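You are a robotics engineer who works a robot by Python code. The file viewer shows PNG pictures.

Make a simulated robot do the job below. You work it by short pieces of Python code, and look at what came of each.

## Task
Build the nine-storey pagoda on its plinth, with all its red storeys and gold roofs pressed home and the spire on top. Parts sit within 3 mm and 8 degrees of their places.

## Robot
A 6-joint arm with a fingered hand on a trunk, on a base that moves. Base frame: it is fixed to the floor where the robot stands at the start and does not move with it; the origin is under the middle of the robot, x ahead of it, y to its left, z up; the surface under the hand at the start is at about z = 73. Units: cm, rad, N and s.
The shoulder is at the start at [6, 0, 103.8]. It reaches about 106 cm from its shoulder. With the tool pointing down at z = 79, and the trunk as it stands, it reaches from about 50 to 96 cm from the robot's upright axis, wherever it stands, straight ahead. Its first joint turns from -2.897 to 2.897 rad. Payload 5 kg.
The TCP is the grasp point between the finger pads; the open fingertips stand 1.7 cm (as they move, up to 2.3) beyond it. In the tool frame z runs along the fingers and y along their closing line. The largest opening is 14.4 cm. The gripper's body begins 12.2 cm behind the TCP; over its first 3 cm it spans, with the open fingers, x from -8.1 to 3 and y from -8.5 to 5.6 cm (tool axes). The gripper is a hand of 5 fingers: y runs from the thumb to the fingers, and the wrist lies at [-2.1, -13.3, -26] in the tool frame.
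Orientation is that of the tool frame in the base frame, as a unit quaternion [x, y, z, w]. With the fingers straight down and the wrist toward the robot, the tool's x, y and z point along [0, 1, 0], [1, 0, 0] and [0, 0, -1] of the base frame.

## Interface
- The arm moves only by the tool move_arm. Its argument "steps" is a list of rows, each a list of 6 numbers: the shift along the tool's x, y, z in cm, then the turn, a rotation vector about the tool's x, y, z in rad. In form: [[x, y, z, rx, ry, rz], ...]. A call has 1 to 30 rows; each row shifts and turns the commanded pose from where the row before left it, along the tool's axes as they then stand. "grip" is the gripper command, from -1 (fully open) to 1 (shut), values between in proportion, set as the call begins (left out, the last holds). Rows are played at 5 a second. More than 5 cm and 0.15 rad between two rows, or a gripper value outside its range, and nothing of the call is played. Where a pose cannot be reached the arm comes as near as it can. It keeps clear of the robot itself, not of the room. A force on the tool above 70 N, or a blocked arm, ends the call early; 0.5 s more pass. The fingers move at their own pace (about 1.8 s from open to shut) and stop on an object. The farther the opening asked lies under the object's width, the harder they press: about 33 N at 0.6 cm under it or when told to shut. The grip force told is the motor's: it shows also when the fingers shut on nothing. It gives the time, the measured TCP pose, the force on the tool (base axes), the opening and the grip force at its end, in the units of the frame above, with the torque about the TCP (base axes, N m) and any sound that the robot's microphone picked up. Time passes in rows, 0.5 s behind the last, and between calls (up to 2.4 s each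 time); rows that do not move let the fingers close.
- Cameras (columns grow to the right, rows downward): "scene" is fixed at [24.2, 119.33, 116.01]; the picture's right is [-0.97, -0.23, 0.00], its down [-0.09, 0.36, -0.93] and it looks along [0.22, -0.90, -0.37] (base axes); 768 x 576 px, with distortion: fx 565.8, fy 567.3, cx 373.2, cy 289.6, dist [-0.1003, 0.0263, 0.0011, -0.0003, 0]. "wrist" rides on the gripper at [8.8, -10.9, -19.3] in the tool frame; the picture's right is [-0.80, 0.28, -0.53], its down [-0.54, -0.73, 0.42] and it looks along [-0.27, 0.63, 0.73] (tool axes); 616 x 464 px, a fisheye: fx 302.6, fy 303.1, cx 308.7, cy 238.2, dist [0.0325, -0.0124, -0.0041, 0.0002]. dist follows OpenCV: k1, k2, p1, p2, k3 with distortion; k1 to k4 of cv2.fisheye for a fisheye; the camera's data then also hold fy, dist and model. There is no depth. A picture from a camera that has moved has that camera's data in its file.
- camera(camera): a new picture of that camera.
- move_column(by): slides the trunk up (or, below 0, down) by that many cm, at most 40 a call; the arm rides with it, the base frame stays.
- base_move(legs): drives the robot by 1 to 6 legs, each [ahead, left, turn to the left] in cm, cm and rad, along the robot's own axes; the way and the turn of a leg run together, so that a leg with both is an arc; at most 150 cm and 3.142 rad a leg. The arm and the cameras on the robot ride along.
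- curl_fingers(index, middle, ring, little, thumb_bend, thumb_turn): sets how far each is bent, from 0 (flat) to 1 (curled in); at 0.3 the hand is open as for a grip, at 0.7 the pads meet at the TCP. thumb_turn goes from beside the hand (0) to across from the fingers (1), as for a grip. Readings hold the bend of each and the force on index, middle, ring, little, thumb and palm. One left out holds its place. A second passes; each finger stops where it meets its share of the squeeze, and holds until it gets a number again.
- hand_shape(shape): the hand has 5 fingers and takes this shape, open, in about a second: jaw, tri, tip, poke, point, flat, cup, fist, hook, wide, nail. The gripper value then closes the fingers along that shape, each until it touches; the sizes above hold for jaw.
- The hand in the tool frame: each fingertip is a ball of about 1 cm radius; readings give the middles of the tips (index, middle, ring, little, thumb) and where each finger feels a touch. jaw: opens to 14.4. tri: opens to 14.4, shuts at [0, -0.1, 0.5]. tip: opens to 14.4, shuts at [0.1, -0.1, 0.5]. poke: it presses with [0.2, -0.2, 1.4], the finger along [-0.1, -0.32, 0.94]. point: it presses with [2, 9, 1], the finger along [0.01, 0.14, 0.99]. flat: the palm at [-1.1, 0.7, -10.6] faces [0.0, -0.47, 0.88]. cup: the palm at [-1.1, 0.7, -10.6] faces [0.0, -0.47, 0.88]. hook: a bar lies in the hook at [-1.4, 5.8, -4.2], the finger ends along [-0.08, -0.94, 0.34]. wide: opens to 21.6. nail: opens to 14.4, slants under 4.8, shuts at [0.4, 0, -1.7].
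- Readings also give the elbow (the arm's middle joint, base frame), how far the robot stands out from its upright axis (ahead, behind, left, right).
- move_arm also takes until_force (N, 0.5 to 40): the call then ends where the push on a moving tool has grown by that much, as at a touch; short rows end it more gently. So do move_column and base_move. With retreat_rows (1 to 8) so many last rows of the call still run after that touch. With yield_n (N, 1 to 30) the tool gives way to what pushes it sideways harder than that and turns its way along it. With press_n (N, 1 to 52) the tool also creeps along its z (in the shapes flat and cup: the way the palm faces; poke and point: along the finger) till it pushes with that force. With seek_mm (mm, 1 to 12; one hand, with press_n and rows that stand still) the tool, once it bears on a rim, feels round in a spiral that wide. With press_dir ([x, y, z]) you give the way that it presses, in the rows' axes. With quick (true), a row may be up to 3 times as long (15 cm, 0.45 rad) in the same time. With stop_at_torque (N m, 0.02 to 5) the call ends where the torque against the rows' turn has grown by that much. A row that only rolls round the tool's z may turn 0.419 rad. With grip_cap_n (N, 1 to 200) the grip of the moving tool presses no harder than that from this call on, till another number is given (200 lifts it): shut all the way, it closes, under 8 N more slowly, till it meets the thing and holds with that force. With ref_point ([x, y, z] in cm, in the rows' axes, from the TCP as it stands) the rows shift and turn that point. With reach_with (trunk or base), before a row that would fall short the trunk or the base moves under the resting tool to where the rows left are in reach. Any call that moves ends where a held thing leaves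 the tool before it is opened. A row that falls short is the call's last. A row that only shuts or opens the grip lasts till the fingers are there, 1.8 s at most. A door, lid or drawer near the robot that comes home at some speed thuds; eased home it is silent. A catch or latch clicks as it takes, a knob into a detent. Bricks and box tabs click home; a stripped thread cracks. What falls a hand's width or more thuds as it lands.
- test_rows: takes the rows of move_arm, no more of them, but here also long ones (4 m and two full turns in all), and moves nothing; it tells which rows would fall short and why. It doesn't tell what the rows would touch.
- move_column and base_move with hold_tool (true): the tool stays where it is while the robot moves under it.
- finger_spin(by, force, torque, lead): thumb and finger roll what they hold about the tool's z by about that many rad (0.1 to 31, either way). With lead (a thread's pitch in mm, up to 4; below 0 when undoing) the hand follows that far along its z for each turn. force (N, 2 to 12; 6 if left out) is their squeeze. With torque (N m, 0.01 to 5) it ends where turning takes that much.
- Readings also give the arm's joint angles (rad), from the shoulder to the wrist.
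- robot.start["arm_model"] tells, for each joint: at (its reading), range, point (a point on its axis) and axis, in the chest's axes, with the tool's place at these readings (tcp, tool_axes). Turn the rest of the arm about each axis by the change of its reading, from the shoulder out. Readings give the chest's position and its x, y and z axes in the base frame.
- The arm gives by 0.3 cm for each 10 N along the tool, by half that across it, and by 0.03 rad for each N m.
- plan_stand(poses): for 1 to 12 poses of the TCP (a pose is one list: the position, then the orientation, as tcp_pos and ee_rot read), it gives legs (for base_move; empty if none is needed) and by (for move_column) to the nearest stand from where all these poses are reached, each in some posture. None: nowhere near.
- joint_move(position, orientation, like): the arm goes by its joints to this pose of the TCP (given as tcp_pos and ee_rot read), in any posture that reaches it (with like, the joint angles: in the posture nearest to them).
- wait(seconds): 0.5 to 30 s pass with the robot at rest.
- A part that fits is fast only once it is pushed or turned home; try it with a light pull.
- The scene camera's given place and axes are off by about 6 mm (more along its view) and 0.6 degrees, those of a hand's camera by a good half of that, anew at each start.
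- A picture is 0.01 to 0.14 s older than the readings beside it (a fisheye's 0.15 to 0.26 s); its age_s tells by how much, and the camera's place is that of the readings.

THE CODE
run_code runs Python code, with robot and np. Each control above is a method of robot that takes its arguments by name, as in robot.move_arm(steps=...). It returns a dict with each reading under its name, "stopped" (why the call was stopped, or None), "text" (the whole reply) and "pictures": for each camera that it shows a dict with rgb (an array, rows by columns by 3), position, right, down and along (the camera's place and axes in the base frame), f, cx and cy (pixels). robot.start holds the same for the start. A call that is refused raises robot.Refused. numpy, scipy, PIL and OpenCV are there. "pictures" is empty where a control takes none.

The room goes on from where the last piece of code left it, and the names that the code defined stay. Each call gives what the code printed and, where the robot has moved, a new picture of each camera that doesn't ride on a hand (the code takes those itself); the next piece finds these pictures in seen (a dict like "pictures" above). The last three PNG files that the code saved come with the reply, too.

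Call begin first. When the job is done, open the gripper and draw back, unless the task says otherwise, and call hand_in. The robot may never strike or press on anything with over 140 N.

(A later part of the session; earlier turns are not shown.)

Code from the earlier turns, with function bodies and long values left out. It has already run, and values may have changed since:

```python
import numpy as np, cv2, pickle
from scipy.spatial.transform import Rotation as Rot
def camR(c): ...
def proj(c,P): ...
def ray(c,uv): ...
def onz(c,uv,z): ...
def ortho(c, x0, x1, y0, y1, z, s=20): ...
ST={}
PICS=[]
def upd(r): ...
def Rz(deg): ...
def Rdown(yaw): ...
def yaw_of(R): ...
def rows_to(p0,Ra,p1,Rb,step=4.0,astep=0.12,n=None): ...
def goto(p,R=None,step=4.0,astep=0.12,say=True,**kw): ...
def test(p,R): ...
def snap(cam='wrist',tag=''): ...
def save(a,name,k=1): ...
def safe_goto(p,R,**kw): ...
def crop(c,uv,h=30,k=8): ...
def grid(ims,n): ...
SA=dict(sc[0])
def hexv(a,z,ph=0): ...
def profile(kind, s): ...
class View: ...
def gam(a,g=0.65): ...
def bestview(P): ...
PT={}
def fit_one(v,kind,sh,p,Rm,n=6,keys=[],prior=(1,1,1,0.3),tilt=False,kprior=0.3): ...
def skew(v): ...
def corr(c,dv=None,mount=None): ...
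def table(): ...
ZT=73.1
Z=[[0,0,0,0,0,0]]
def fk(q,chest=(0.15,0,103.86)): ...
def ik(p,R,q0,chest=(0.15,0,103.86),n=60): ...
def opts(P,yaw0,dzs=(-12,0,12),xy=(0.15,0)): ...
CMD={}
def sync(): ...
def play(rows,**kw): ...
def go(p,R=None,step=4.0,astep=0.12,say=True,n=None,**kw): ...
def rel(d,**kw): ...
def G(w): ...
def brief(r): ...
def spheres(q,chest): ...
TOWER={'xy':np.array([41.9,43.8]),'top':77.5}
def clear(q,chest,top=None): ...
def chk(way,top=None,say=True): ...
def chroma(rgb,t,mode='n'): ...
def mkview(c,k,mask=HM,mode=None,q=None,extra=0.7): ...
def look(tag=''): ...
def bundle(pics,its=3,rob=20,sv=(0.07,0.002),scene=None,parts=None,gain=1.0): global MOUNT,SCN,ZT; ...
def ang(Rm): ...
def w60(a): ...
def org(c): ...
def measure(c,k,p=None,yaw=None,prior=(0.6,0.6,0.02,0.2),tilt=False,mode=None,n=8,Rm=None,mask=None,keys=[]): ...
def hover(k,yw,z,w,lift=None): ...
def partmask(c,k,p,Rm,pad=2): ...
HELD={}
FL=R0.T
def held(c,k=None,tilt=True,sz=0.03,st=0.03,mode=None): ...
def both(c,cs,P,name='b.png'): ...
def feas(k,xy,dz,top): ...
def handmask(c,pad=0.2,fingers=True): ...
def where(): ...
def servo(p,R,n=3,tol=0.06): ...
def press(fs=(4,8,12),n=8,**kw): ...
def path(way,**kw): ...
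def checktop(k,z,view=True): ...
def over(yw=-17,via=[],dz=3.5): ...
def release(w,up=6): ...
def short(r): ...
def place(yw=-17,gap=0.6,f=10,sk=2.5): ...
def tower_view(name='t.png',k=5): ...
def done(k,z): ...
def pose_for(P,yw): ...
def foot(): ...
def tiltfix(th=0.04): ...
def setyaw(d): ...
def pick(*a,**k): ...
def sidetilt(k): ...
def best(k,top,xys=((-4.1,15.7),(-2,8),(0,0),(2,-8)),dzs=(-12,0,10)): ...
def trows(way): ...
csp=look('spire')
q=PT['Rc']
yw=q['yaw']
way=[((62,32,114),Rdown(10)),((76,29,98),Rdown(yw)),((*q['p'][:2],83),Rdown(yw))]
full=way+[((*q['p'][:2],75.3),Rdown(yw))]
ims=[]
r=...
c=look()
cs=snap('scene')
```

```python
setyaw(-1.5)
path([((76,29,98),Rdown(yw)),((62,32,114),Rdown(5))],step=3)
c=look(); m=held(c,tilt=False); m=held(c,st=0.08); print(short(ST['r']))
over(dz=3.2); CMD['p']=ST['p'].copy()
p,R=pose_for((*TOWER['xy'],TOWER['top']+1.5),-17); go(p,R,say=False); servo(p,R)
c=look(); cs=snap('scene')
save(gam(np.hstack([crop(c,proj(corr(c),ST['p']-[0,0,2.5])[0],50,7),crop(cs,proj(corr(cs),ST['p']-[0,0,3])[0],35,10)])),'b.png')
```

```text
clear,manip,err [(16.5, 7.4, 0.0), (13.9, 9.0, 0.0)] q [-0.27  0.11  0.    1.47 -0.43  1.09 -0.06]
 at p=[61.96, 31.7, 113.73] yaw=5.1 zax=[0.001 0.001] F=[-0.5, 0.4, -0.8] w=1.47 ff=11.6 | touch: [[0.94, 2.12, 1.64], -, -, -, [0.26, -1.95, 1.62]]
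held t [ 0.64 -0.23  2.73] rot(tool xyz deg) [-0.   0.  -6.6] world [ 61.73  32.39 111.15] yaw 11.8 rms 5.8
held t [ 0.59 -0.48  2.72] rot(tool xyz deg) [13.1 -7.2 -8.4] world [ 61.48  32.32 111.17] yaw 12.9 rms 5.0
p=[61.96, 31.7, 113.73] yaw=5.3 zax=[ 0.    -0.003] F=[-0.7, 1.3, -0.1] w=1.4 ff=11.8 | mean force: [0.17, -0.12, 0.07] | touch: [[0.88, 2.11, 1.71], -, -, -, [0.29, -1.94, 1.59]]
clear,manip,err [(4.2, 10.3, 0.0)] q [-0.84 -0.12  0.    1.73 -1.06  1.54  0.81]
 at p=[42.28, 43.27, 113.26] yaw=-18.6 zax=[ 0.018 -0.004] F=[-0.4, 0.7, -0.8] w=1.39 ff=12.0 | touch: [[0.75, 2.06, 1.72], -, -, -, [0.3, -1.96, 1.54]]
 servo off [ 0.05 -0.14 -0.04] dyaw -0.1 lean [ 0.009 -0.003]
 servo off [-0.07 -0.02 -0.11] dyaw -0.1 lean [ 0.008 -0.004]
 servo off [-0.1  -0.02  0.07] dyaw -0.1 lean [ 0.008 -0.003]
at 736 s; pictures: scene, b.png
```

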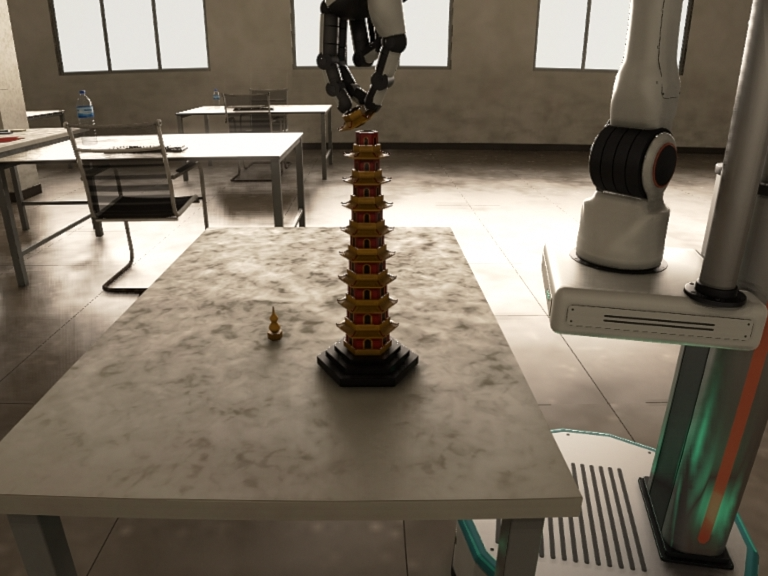

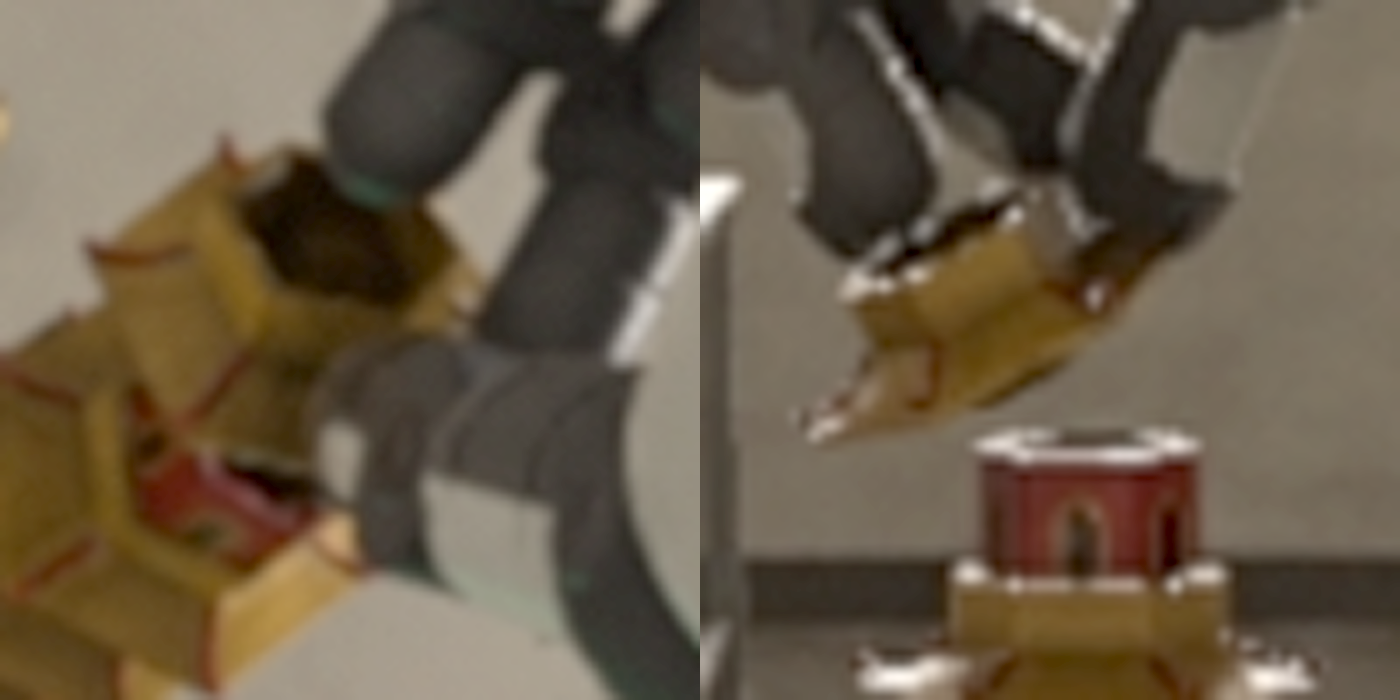

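```python
c0=c; cs0=cs; o,Rt=org(c0)
best_=None
for ax in (20,30):
  for ay in (-15,0,15):
    for az in (-15,0,15):
        Rg_=Rot.from_euler('zyx',[az,ay,ax],degrees=True).as_matrix()@FL
        ms=measure(cs0,'Rc',p=o+Rt@np.array([0.6,-0.2,3.4]),Rm=Rt@Rg_,prior=(0.6,0.6,0.6,0.2,0.3,0.3),tilt=True,mode='c',mask=partmask(corr(cs0),'Sd',np.array([*TOWER['xy'],105.15]),Rz(43),1),n=6)
        if best_ is None or ms['rms']<best_['rms']: best_=ms
print((Rt.T@(best_['p']-o)).round(2),(Rt.T@best_['R'][:,2]).round(2)); save(best_['im'],'a.png')
rel((0,0,2),step=0.7,say=False)
path([((56,24,113),Rdown(-20)),((60,18,95),Rdown(-25)),((60,18,81),Rdown(-25))],step=2.0)
c=look(); cs=snap('scene')
save(gam(np.hstack([crop(c,proj(corr(c),ST['p']-[0,0,2.5])[0],50,7),crop(cs,proj(corr(cs),ST['p']-[0,0,3])[0],35,10)])),'b.png')
```

```text
[ 0.89 -0.11  3.52] [ 0.3   0.36 -0.88]
clear,manip,err [(4.4, 11.1, 0.0), (10.5, 7.9, 0.0), (7.9, 4.8, 0.0)] q [-0.13  0.31  0.    2.07 -1.18  0.44  1.4 ]
 at p=[60.18, 18.04, 81.21] yaw=-24.9 zax=[ 0.007 -0.003] F=[-0.6, 0.4, -0.1] w=1.39 ff=12.3 | touch: [[0.91, 2.09, 1.64], -, -, -, [0.42, -2.04, 1.61]]
at 745 s; pictures: scene, a.png, b.png
```

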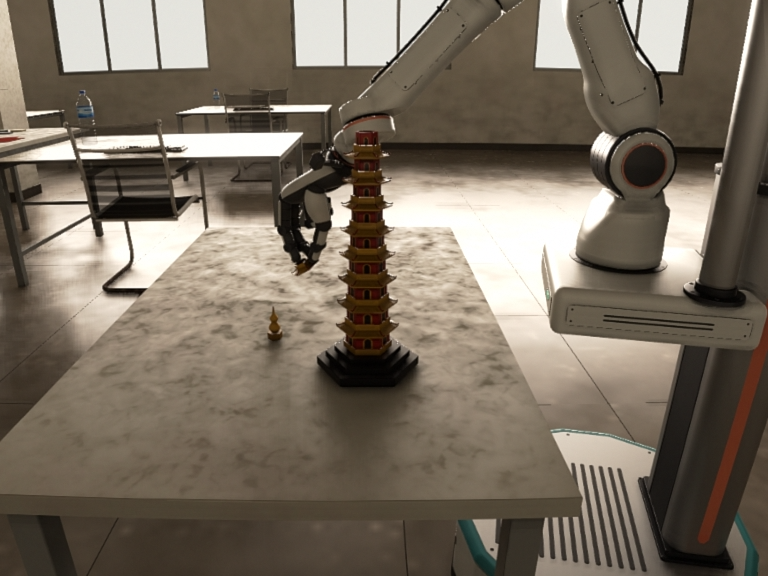

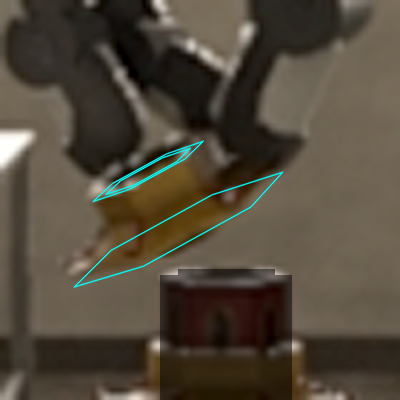

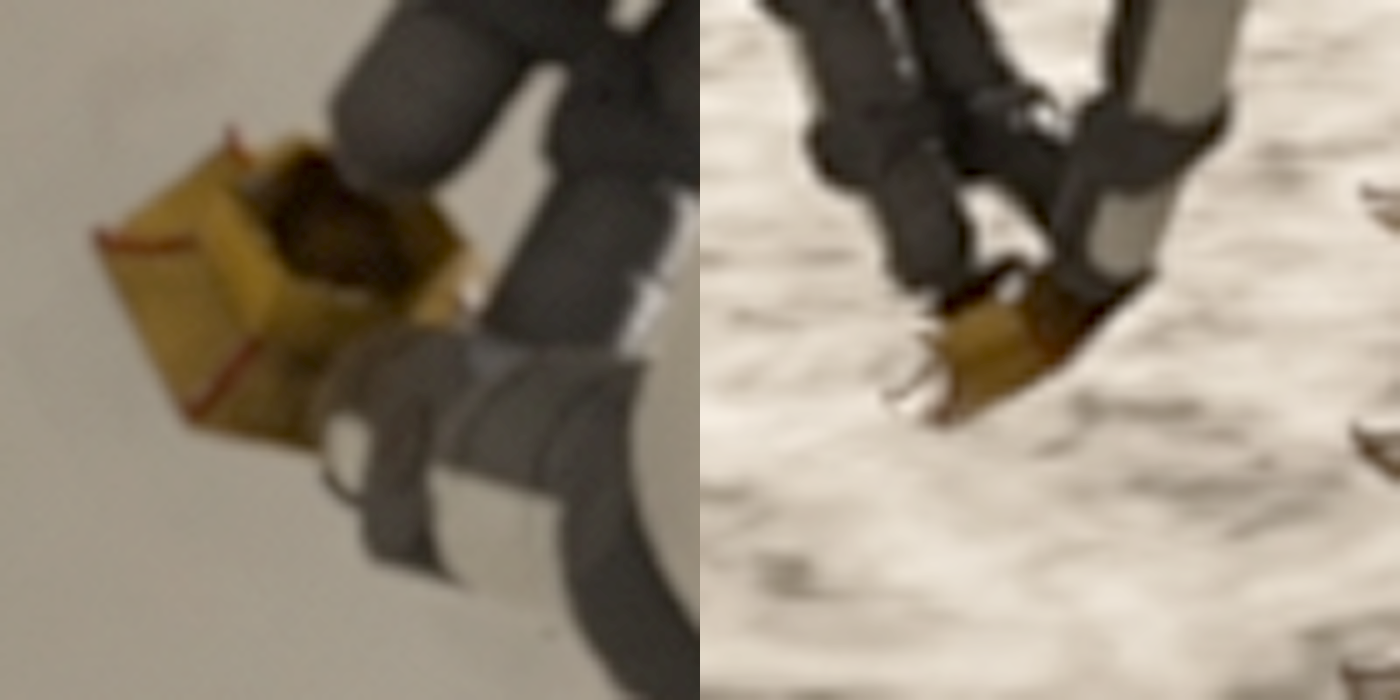

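```python
sync(); n=np.array([0.27,0.40,-0.876]); nw=CMD['R']@n
rv=np.cross(nw,[0,0,1]); rv=rv/np.linalg.norm(rv)*np.radians(21)
Rl=Rot.from_rotvec(rv).as_matrix()@CMD['R']
way=[((60,18,78.3),Rl)]; chk(way+[((60,18,75.5),Rl)])
if trows(way+[((60,18,75.5),Rl)]):
    path(way,step=0.7,astep=0.04)
    r=rel((0,0,-3.0),step=0.1,until_force=2,say=False); print(short(r))
    c=look(); cs=snap('scene')
    save(gam(np.hstack([crop(c,proj(corr(c),ST['p']-[0,0,2])[0],50,7),crop(cs,proj(corr(cs),ST['p']-[0,0,2])[0],35,10)])),'b.png')
```

```text
clear,manip,err [(5.4, 3.9, 0.0), (5.4, 7.1, 0.0)] q [-0.13  0.44  0.    2.34 -2.78  0.75  2.96]
every row is in reach
clear,manip,err [(5.4, 3.9, 0.0)] q [-0.13  0.35  0.    2.35 -2.71  0.68  2.91]
 at p=[60.02, 18.02, 78.31] yaw=-26.9 zax=[0.356 0.056] F=[-0.1, -0.4, -0.4] w=1.39 ff=12.1 | touch: [[0.8, 2.22, 1.67], -, -, -, [0.43, -1.99, 1.56]]
p=[60.06, 18.23, 75.75] yaw=-27.0 zax=[0.357 0.054] F=[0.1, -0.5, 0.8] w=1.38 ff=11.7 STOP:stopped in row 29: the force on the tool changed by as much as was asked; the commanded pose now lies on the row's line, as far along as the tool got | touch: [[1.37, 2.07, 1.66], -, -, -, [0.37, -1.89, 1.58]]
at 754 s; pictures: scene, b.png
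```

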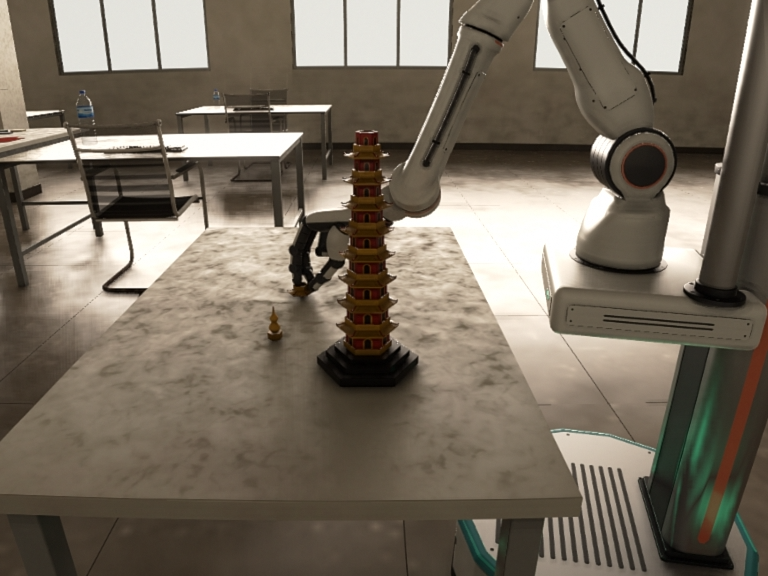

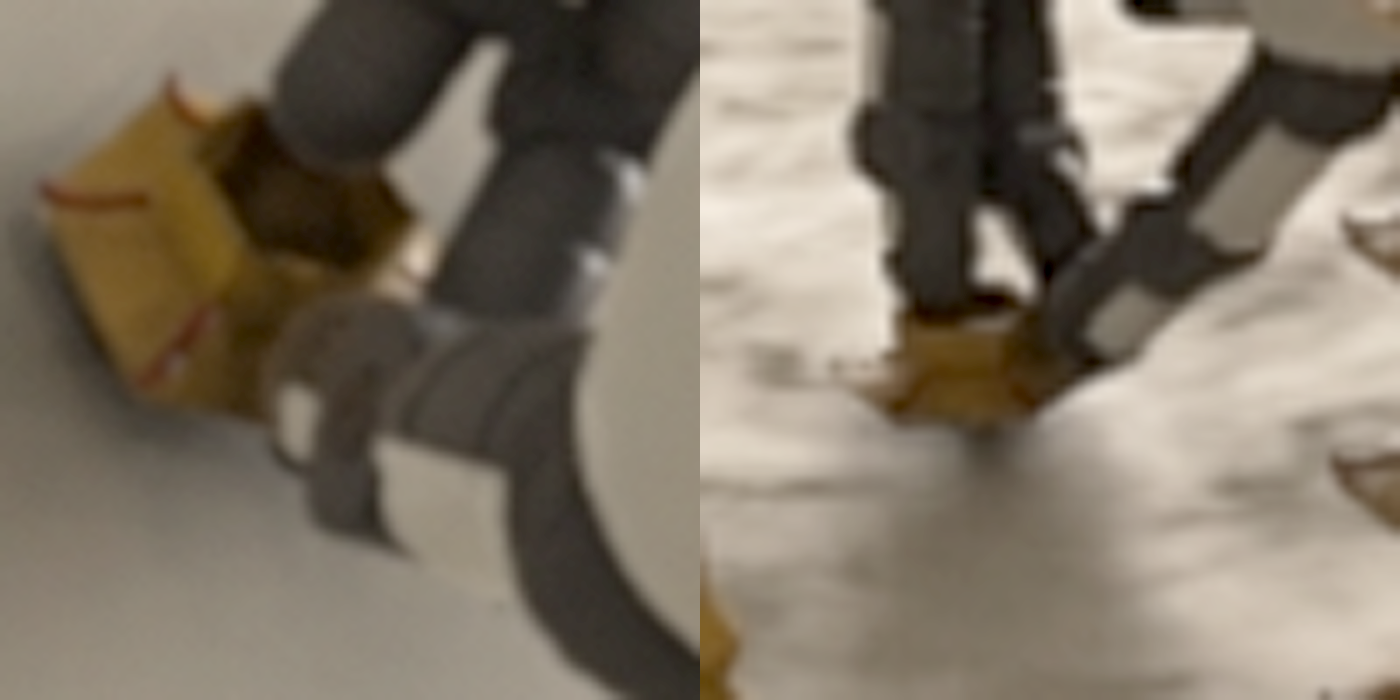

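```python
r=play(Z*2,grip=1,grip_cap_n=2); print(short(r))
r=play(Z*3,grip=G(2.2)); print(short(r),r['fingertips'])
r=rel((0,0,0.8),step=0.2,say=False); print(short(r))
r=rel((0,0,4),step=1,say=False); print(short(r))
path([((61,16,84),Rdown(-25))],step=1.0,astep=0.05); sync()
r=play(Z*2,grip=G(4.8))
c=look(); cs=snap('scene'); print(ST['r']['joint angles'])
save(gam(np.hstack([crop(c,proj(corr(c),(61,18.5,74))[0],70,5),crop(cs,proj(corr(cs),(61,18.5,74))[0],35,10)])),'b.png')
```

```text
p=[60.07, 18.22, 75.76] yaw=-27.0 zax=[0.357 0.054] F=[-0.2, 1.0, 0.8] w=1.62 ff=2.1 | mean force: [-0.14, -0.1, 0.19]
p=[60.07, 18.22, 75.75] yaw=-27.0 zax=[0.357 0.054] F=[-0.7, 0.2, -0.1] w=2.2 ff=0.1 | mean force: [-0.25, 0.13, 0.17] [[1.21, 2.09, 0.65], [-1.19, 2.09, 0.52], [-3.55, -1.03, -8.0], [-5.24, -1.08, -9.06], [0.02, -2.28, 0.45]]
p=[60.09, 18.11, 76.44] yaw=-26.9 zax=[0.356 0.056] F=[-0.4, -0.2, 0.6] w=2.2 ff=0.0
p=[60.19, 18.12, 80.54] yaw=-27.0 zax=[0.355 0.058] F=[0.4, -0.4, -0.8] w=2.2 ff=0.1
clear,manip,err [(5.9, 3.6, 0.0)] q [-0.09  0.27  0.    2.04 -1.01  0.46  1.18]
 at p=[61.04, 15.87, 83.95] yaw=-25.1 zax=[-0.     0.004] F=[0.3, 1.0, -0.5] w=2.2 ff=0.0
[-0.086, 0.271, 0.0, 2.037, -1.002, 0.456, 1.166]
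at 763 s; pictures: scene, b.png
```

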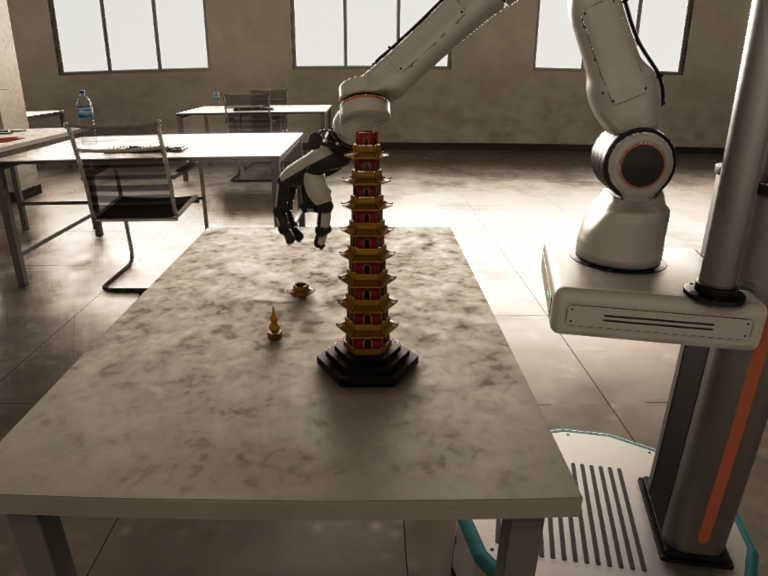

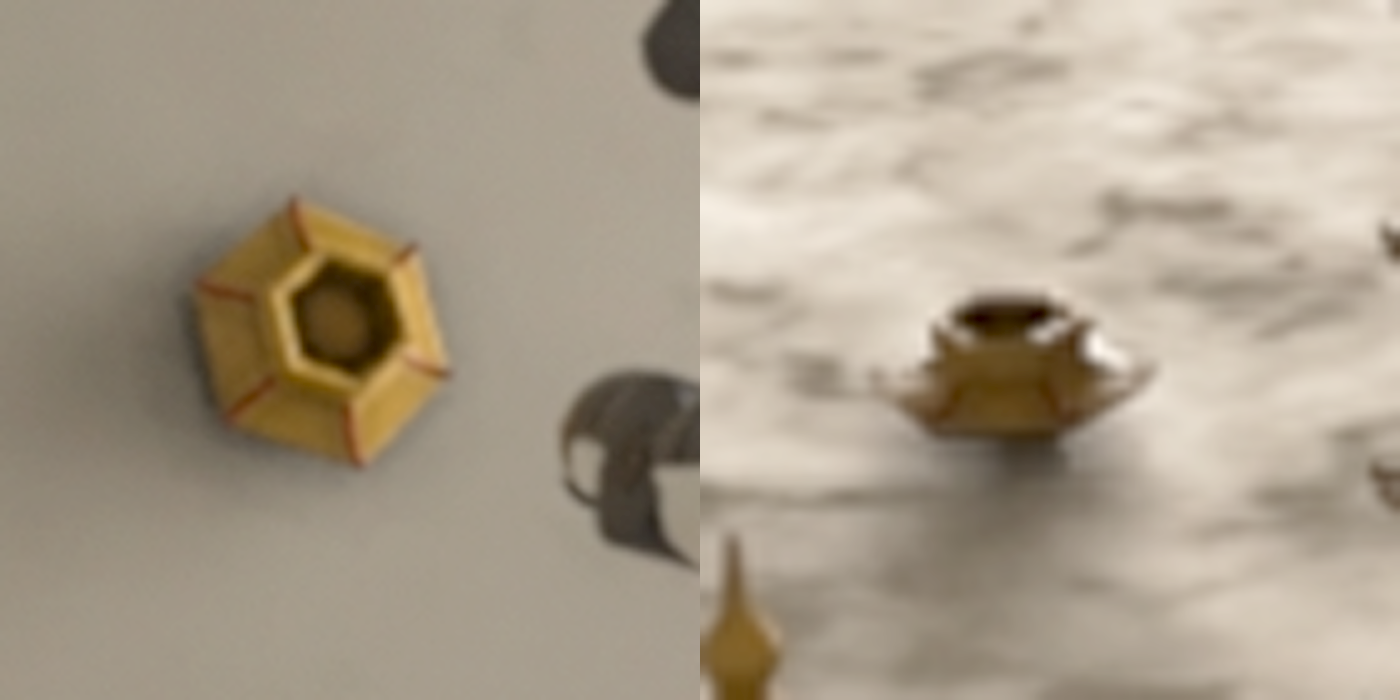

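```python
q=PT['Rc']; best_=None
for y0 in (0,20,40):
    m=measure(c,'Rc',p=(61.2,18.7,ZT),yaw=y0,prior=(1,1,0.02,0.5),n=10)
    if best_ is None or m['rms']<best_['rms']: best_=m
m=best_; print(m['p'],m['yaw']%60,m['rms']); q['p']=np.array([*m['p'][:2],ZT]); q['yaw']=m['yaw']%60; save(m['im'],'a.png')
print(feas('Rc',(-4.1,15.7),-2,107.8)); print(feas('Rc',(-4.1,15.7),-12,107.8))
```

```text
[61.42532691 19.05294714 72.9491019 ] 44.98994699330272 3.8094804
-75(c5 m10) -15(c8 m3) 44(c18 m7)
-75(c5 m10) -15(c8 m4) 44(c18 m9)
at 763 s; pictures: a.png
```

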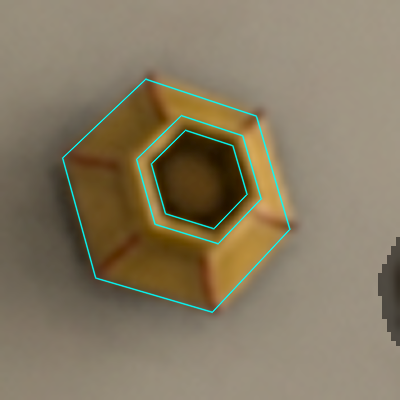

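```python
yw=45.0
way=[((61,17,98),Rdown(-20)),((61.4,19,98),Rdown(yw)),((*q['p'][:2],83),Rdown(yw))]
full=way+[((*q['p'][:2],75.3),Rdown(yw))]
chk(full)
if trows(full):
    path(way,minclear=4); CMD['p']=ST['p'].copy()
    pick('Rc',yw,75.72,cap=10,extra=1.2,hz=77.8,lift=1)
    r=ST['r']; print(r['fingertips'],r['finger forces'])
```

```text
clear,manip,err [(10.0, 5.5, 0.0), (13.2, 6.9, 0.0), (18.4, 8.4, 0.0), (18.4, 7.2, 0.0)] q [ 0.14  0.56  0.    1.86  0.91  0.67 -2.  ]
every row is in reach
clear,manip,err [(10.0, 5.5, 0.0), (13.2, 6.9, 0.0), (18.4, 8.4, 0.0)] q [ 0.14  0.42  0.    1.84  0.7   0.77 -1.8 ]
 at p=[61.51, 19.23, 83.09] yaw=44.7 zax=[-0.002 -0.004] F=[0.3, -0.8, 0.3] w=4.51 ff=0.1
p=[61.56, 19.03, 77.77] yaw=44.7 zax=[-0.002 -0.004] F=[0.0, 0.5, 0.0] w=4.4 ff=0.0 err [ 0.13 -0.02 -0.03]
Rc fit [61.48 19.13 72.95] yaw 45.4 rms 4.3 vis 0.76 stored [61.43 19.05 72.95] tool org [61.4  19.12 77.83] off [0.08 0.01] dyaw 0.5
 low off [ 0.15  0.08 -0.17] dyaw -0.2 rms 4.2
 low off [ 0.15  0.07 -0.13] dyaw -0.1 rms 4.3
 grip p=[61.57, 19.09, 75.75] yaw=45.2 zax=[ 0.    -0.004] F=[0.3, 0.0, 1.6] w=2.16 ff=10.0 | mean force: [-0.02, 0.1, 0.65] | touch: [[0.89, 1.36, 0.54], [-0.68, 1.28, 0.9], -, -, [0.03, -1.56, 0.28]] [1.32, 1.97, 0.5] [-1.23, 1.93, 0.64] [0.02, -2.35, 0.4]
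held t [ 0.09 -0.    2.82] rot(tool xyz deg) [-0.  -0.  -2.4] world [61.57 19.13 72.95] yaw 47.6 rms 4.7
p=[61.57, 18.95, 77.84] yaw=45.2 zax=[ 0.001 -0.003] F=[-0.5, 0.7, 0.3] w=2.13 ff=10.0 | touch: [[0.75, 1.36, 0.67], [-0.7, 1.29, 0.78], -, -, [-0.02, -1.46, 0.47]] err [-0.19 -0.24 -0.08]
held t [-0.02 -0.04  2.82] rot(tool xyz deg) [0.  0.  1.1] world [61.58 19.07 75.15] yaw 44.3 rms 5.1
 use t [ 0.02 -0.13  2.81] yc -0.15 yaw off -0.3
 yaw off used -0.6
[[1.32, 1.97, 0.5], [-1.23, 1.93, 0.64], [-3.53, -0.59, -9.32], [-5.19, -0.79, -9.97], [0.02, -2.35, 0.4]] [4.5, 4.9, 0.0, 0.1, 9.3, 0.0]
at 779 s; pictures: scene, a.png
```

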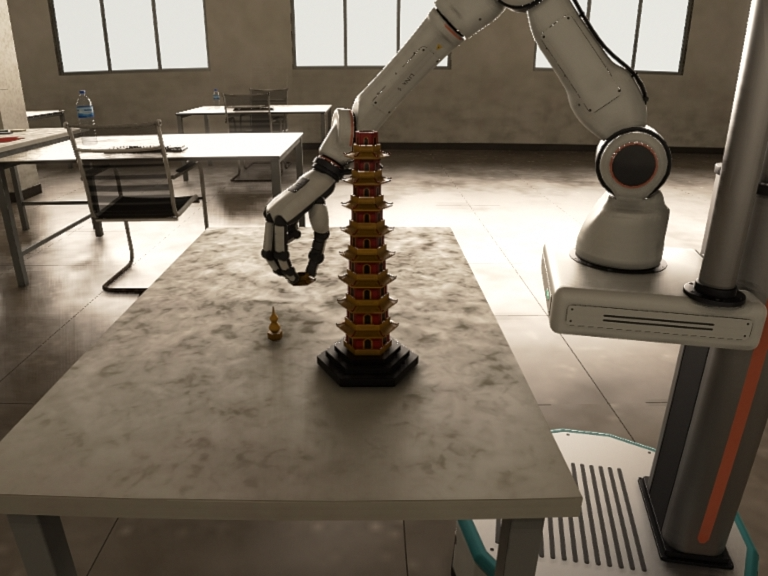

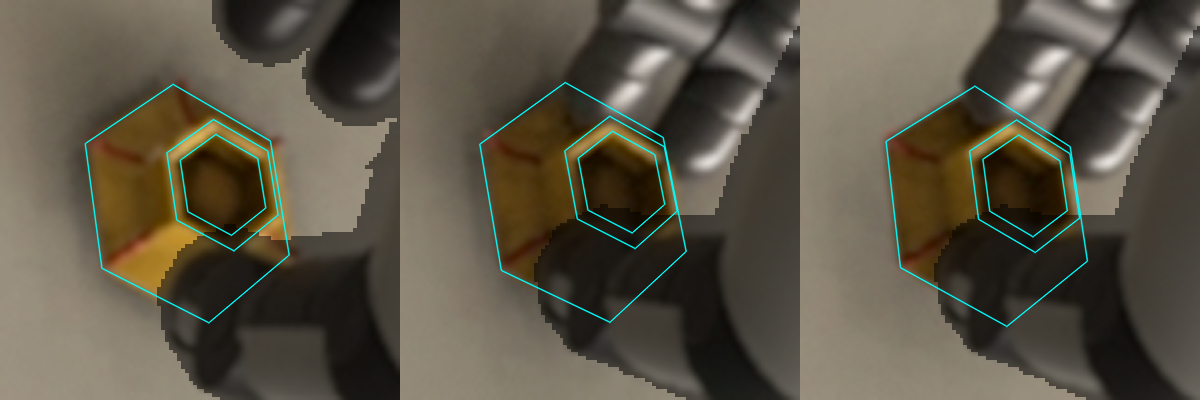

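```python
def tips(r): return r['text'].split('touch:')[1].split('\n')[0] if 'touch:' in r['text'] else 'NONE'
for d in ((3,0,0),(-3,0,2),(0,0,-2)): r=rel(d,step=3,say=False); print(r['width'],tips(r),r['finger forces'])
c=look(); m=held(c,tilt=False)
good=r['width']>1.95 and min(r['finger forces'][:2])>2.5
if good:
    for w in [((61.4,19,98),Rdown(yw)),((58,28,114),Rdown(5))]:
        path([w],step=3,minclear=4); r=ST['r']
        if r['width']<1.9: raise RuntimeError('slip')
    c=look(); m=held(c,tilt=False)
    over(dz=3.2); CMD['p']=ST['p'].copy()
    p,R=pose_for((*TOWER['xy'],TOWER['top']+1.0),-17); go(p,R,say=False); servo(p,R)
    c=look(); cs=snap('scene')
    save(gam(np.hstack([crop(c,proj(corr(c),ST['p']-[0,0,2.5])[0],50,7),crop(cs,proj(corr(cs),(*TOWER['xy'],108.5))[0],35,10)])),'b.png')
```

```text
2.13  [[0.84, 1.29, 0.64], [-0.84, 1.28, 0.77], -, -, [0.04, -1.49, 0.49]] [4.6, 4.9, 0.1, 0.0, 9.3, 0.0]
2.13  [[0.83, 1.38, 0.53], [-0.84, 1.29, 0.74], -, -, [-0.04, -1.49, 0.47]] [4.6, 4.9, 0.0, 0.1, 9.3, 0.1]
2.13  [[0.75, 1.32, 0.62], [-0.81, 1.26, 0.85], -, -, [-0.02, -1.48, 0.52]] [4.6, 5.0, 0.1, 0.1, 9.3, 0.0]
held t [-0.02 -0.03  2.82] rot(tool xyz deg) [0.  0.  1.7] world [61.69 19.01 75.08] yaw 43.5 rms 5.2
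clear,manip,err [(18.4, 8.0, 0.0)] q [ 0.14  0.24  0.    1.69  0.38  1.05 -1.55]
 at p=[61.19, 18.84, 97.93] yaw=45.2 zax=[ 0.002 -0.005] F=[-1.2, 0.1, -0.6] w=2.15 ff=10.4 | touch: [[0.73, 1.29, 0.57], [-0.82, 1.17, 0.93], -, -, [-0.03, -1.54, 0.48]]
clear,manip,err [(14.2, 9.9, 0.0)] q [-0.21 -0.03  0.    1.63 -0.38  1.06 -0.13]
 at p=[57.9, 27.89, 114.09] yaw=5.1 zax=[-0.003 -0.003] F=[0.0, 0.6, -0.3] w=2.15 ff=10.1 | touch: [[0.81, 1.35, 0.56], [-0.86, 1.19, 0.84], -, -, [0.04, -1.56, 0.49]]
held t [-0.02 -0.04  2.82] rot(tool xyz deg) [0.  0.  0.5] world [ 57.75  27.75 111.34] yaw 4.5 rms 5.2
clear,manip,err [(4.2, 10.7, 0.0)] q [-0.85 -0.13  0.    1.73 -1.06  1.54  0.8 ]
 at p=[41.94, 44.08, 113.74] yaw=-17.8 zax=[ 0.01  -0.007] F=[-0.5, -0.1, -0.1] w=2.18 ff=9.8 | touch: [[0.8, 1.27, 0.65], [-0.84, 1.22, 0.72], -, -, [-0.02, -1.58, 0.53]]
 servo off [-0.07  0.25 -0.02] dyaw 0.0 lean [-0.001 -0.003]
 servo off [-0.06  0.11 -0.03] dyaw -0.0 lean [-0.002 -0.004]
 servo off [ 0.02 -0.01  0.05] dyaw -0.0 lean [-0.001 -0.003]
at 792 s; pictures: scene, b.png
```

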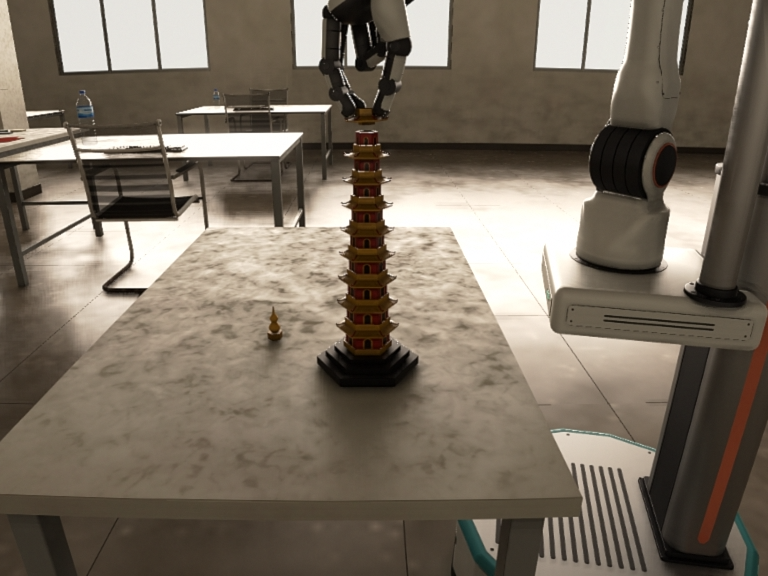

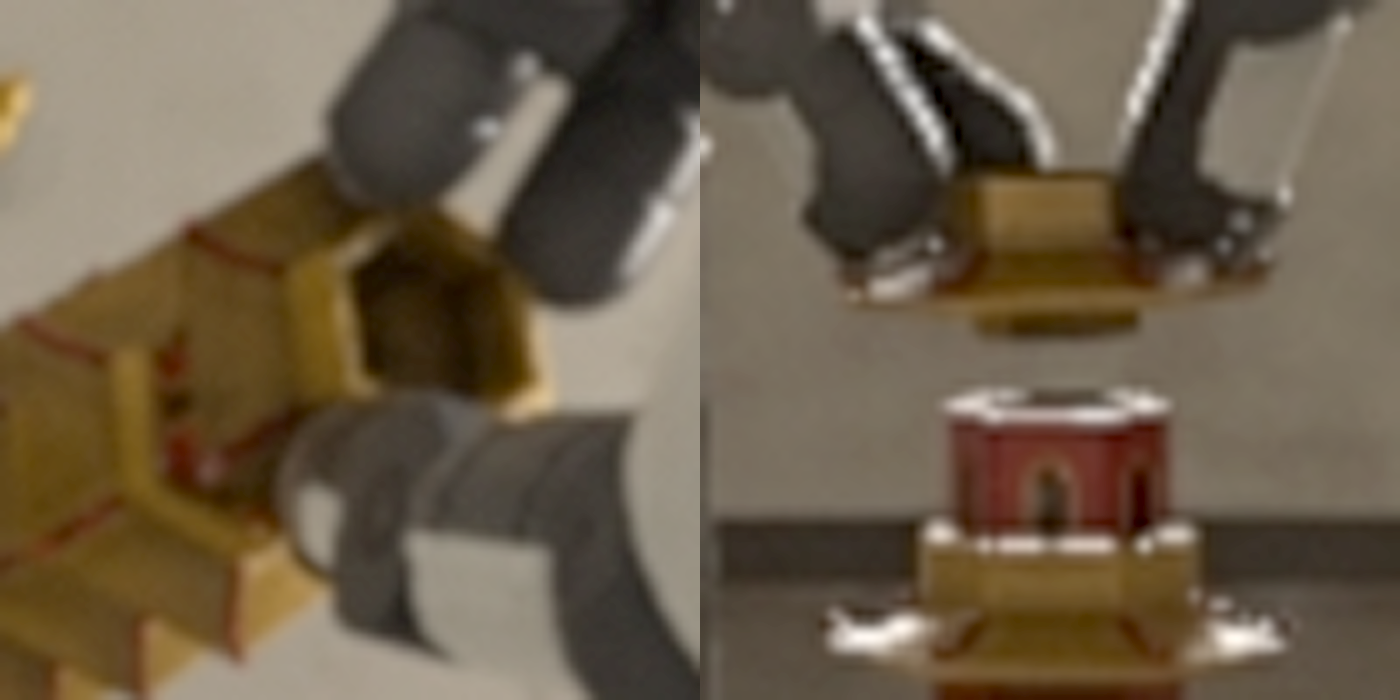

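```python
tiltfix(0.03); HELD['t'][1]+=0.051+0.01
ok=place(sk=1.5,f=8); print(ok)
```

```text
servo off [-0.05  0.31  0.  ] dyaw 0.0 lean [ 0.028 -0.007]
 servo off [-0.05 -0.04 -0.05] dyaw 0.1 lean [ 0.027 -0.007]
 servo off [-0.04  0.17  0.09] dyaw 0.0 lean [ 0.027 -0.008]
 touch foot 107.28 (top 107.70) p=[42.08, 44.07, 110.09] yaw=-17.7 zax=[ 0.029 -0.006] F=[0.8, -1.4, 1.2] w=2.07 ff=10.0 S SNAP
 seated-centre by hand [ 42.02  44.07 107.29] part yaw -17.0
True
at 801 s; pictures: scene, b.png
```

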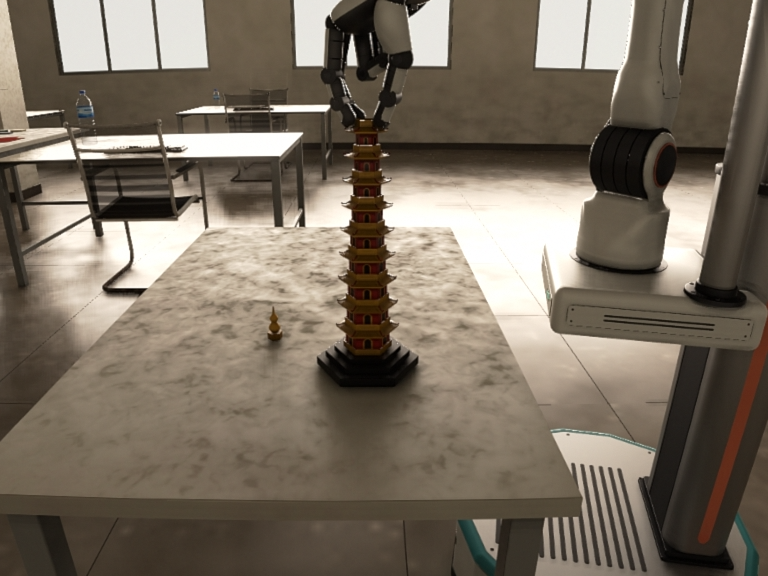

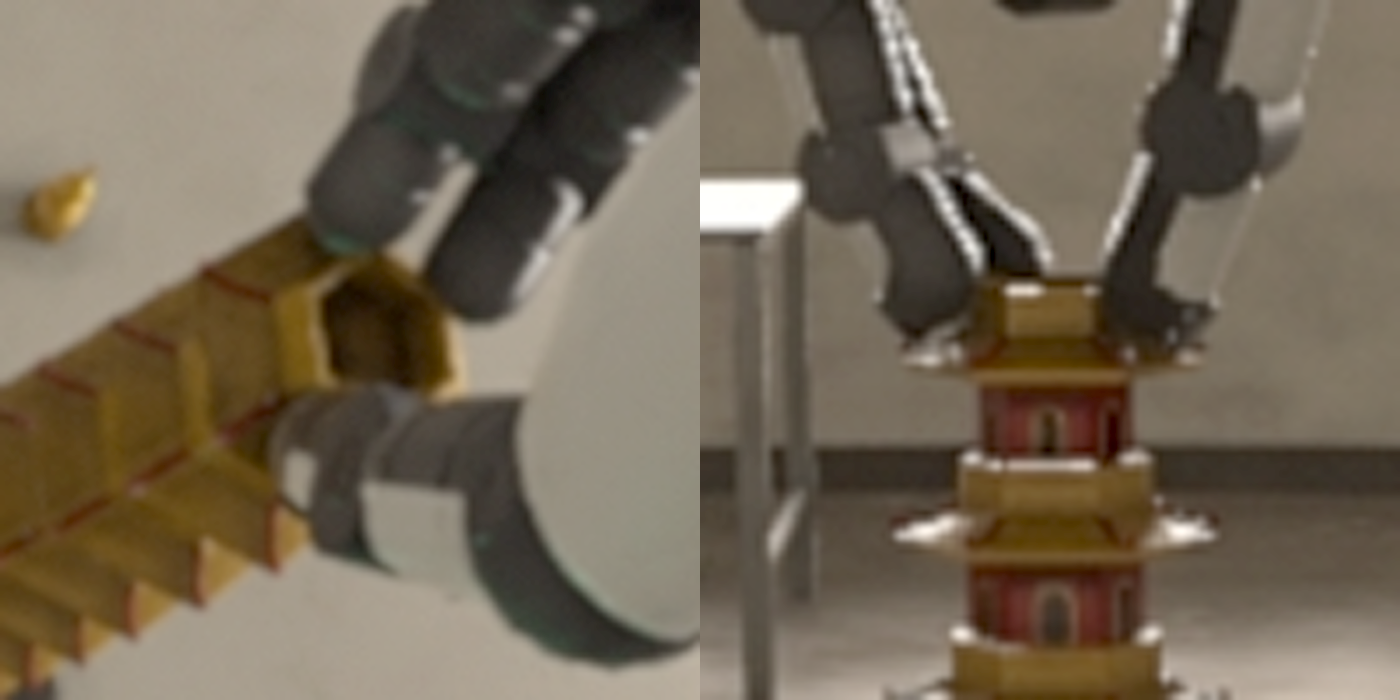

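```python
press((6,),n=5)
done('Rc',107.2)
ims=[]; TOPV=[]
for pp,yw_ in (((49,34,112),-17),((46,40,113),-17)):
    path([((pp[0],pp[1],116),Rdown(yw_)),(pp,Rdown(yw_))],minclear=0.5)
    c=look('top'); TOPV.append(c)
    for md in ('c','l'):
        m=measure(c,'Rc',p=(*TOWER['xy'],107.2),yaw=41,prior=(0.3,0.3,0.03,0.2),mode=md,n=10); print(md,m['p'].round(2),'%.1f rms %.1f'%(m['yaw'],m['rms']))
    ims.append(gam(ortho(corr(c),37,47,39,49,108.0,70))[:700,:700])
save(np.hstack(ims),'a.png')
sc=[robot.camera(camera='scene')['pictures']['scene'] for i in range(6)]
SB=dict(sc[0]); SB['rgb']=np.mean([s['rgb'] for s in sc],0).round().astype(np.uint8)
save(gam(cv2.resize(SB['rgb'][108:215,335:400],None,fx=11,fy=11,interpolation=cv2.INTER_CUBIC),0.55),'b.png')
```

```text
press 6 foot 107.22 p=[42.03, 43.99, 110.03] yaw=-17.5 zax=[ 0.028 -0.012] F=[1.1, -1.0, 5.5] w=2.11 ff=10.4 | mean force: [0.62, -0.22, 4.71] | touch: [[0.72, 1.29, 0.58], [-0.84, 1.37, 1.23], -, -, [-0.09, -1.5, 0.48]]
 unload [0.0, 0.1, 2.2]
 open p=[42.04, 43.98, 109.93] yaw=-17.4 zax=[ 0.027 -0.013] F=[0.8, -0.1, -0.6] w=4.33 ff=0.1 | mean force: [0.45, -0.21, 0.72]
 wrist top [ 41.86  43.99 107.22] 40.6 rms 6.4
clear,manip,err [(5.5, 11.2, 0.0), (2.9, 11.6, 0.0)] q [-0.54 -0.16  0.    1.81 -0.89  1.28  0.63]
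 at p=[48.88, 33.8, 111.92] yaw=-17.2 zax=[ 0.004 -0.002] F=[-1.0, -1.1, 0.0] w=4.34 ff=0.0
c [ 41.91  43.96 107.29] 41.0 rms 6.2
l [ 41.91  43.98 107.32] 40.9 rms 9.8
clear,manip,err [(2.7, 11.2, 0.0), (2.1, 11.4, 0.0)] q [-0.71 -0.13  0.    1.76 -0.98  1.42  0.73]
 at p=[45.72, 40.13, 112.93] yaw=-17.4 zax=[ 0.005 -0.004] F=[-0.3, -0.7, 0.6] w=4.34 ff=0.1
c [ 41.92  43.88 107.24] 40.6 rms 6.0
l [ 41.88  43.95 107.29] 41.0 rms 9.8
at 811 s; pictures: scene, t.png, a.png, b.png
```

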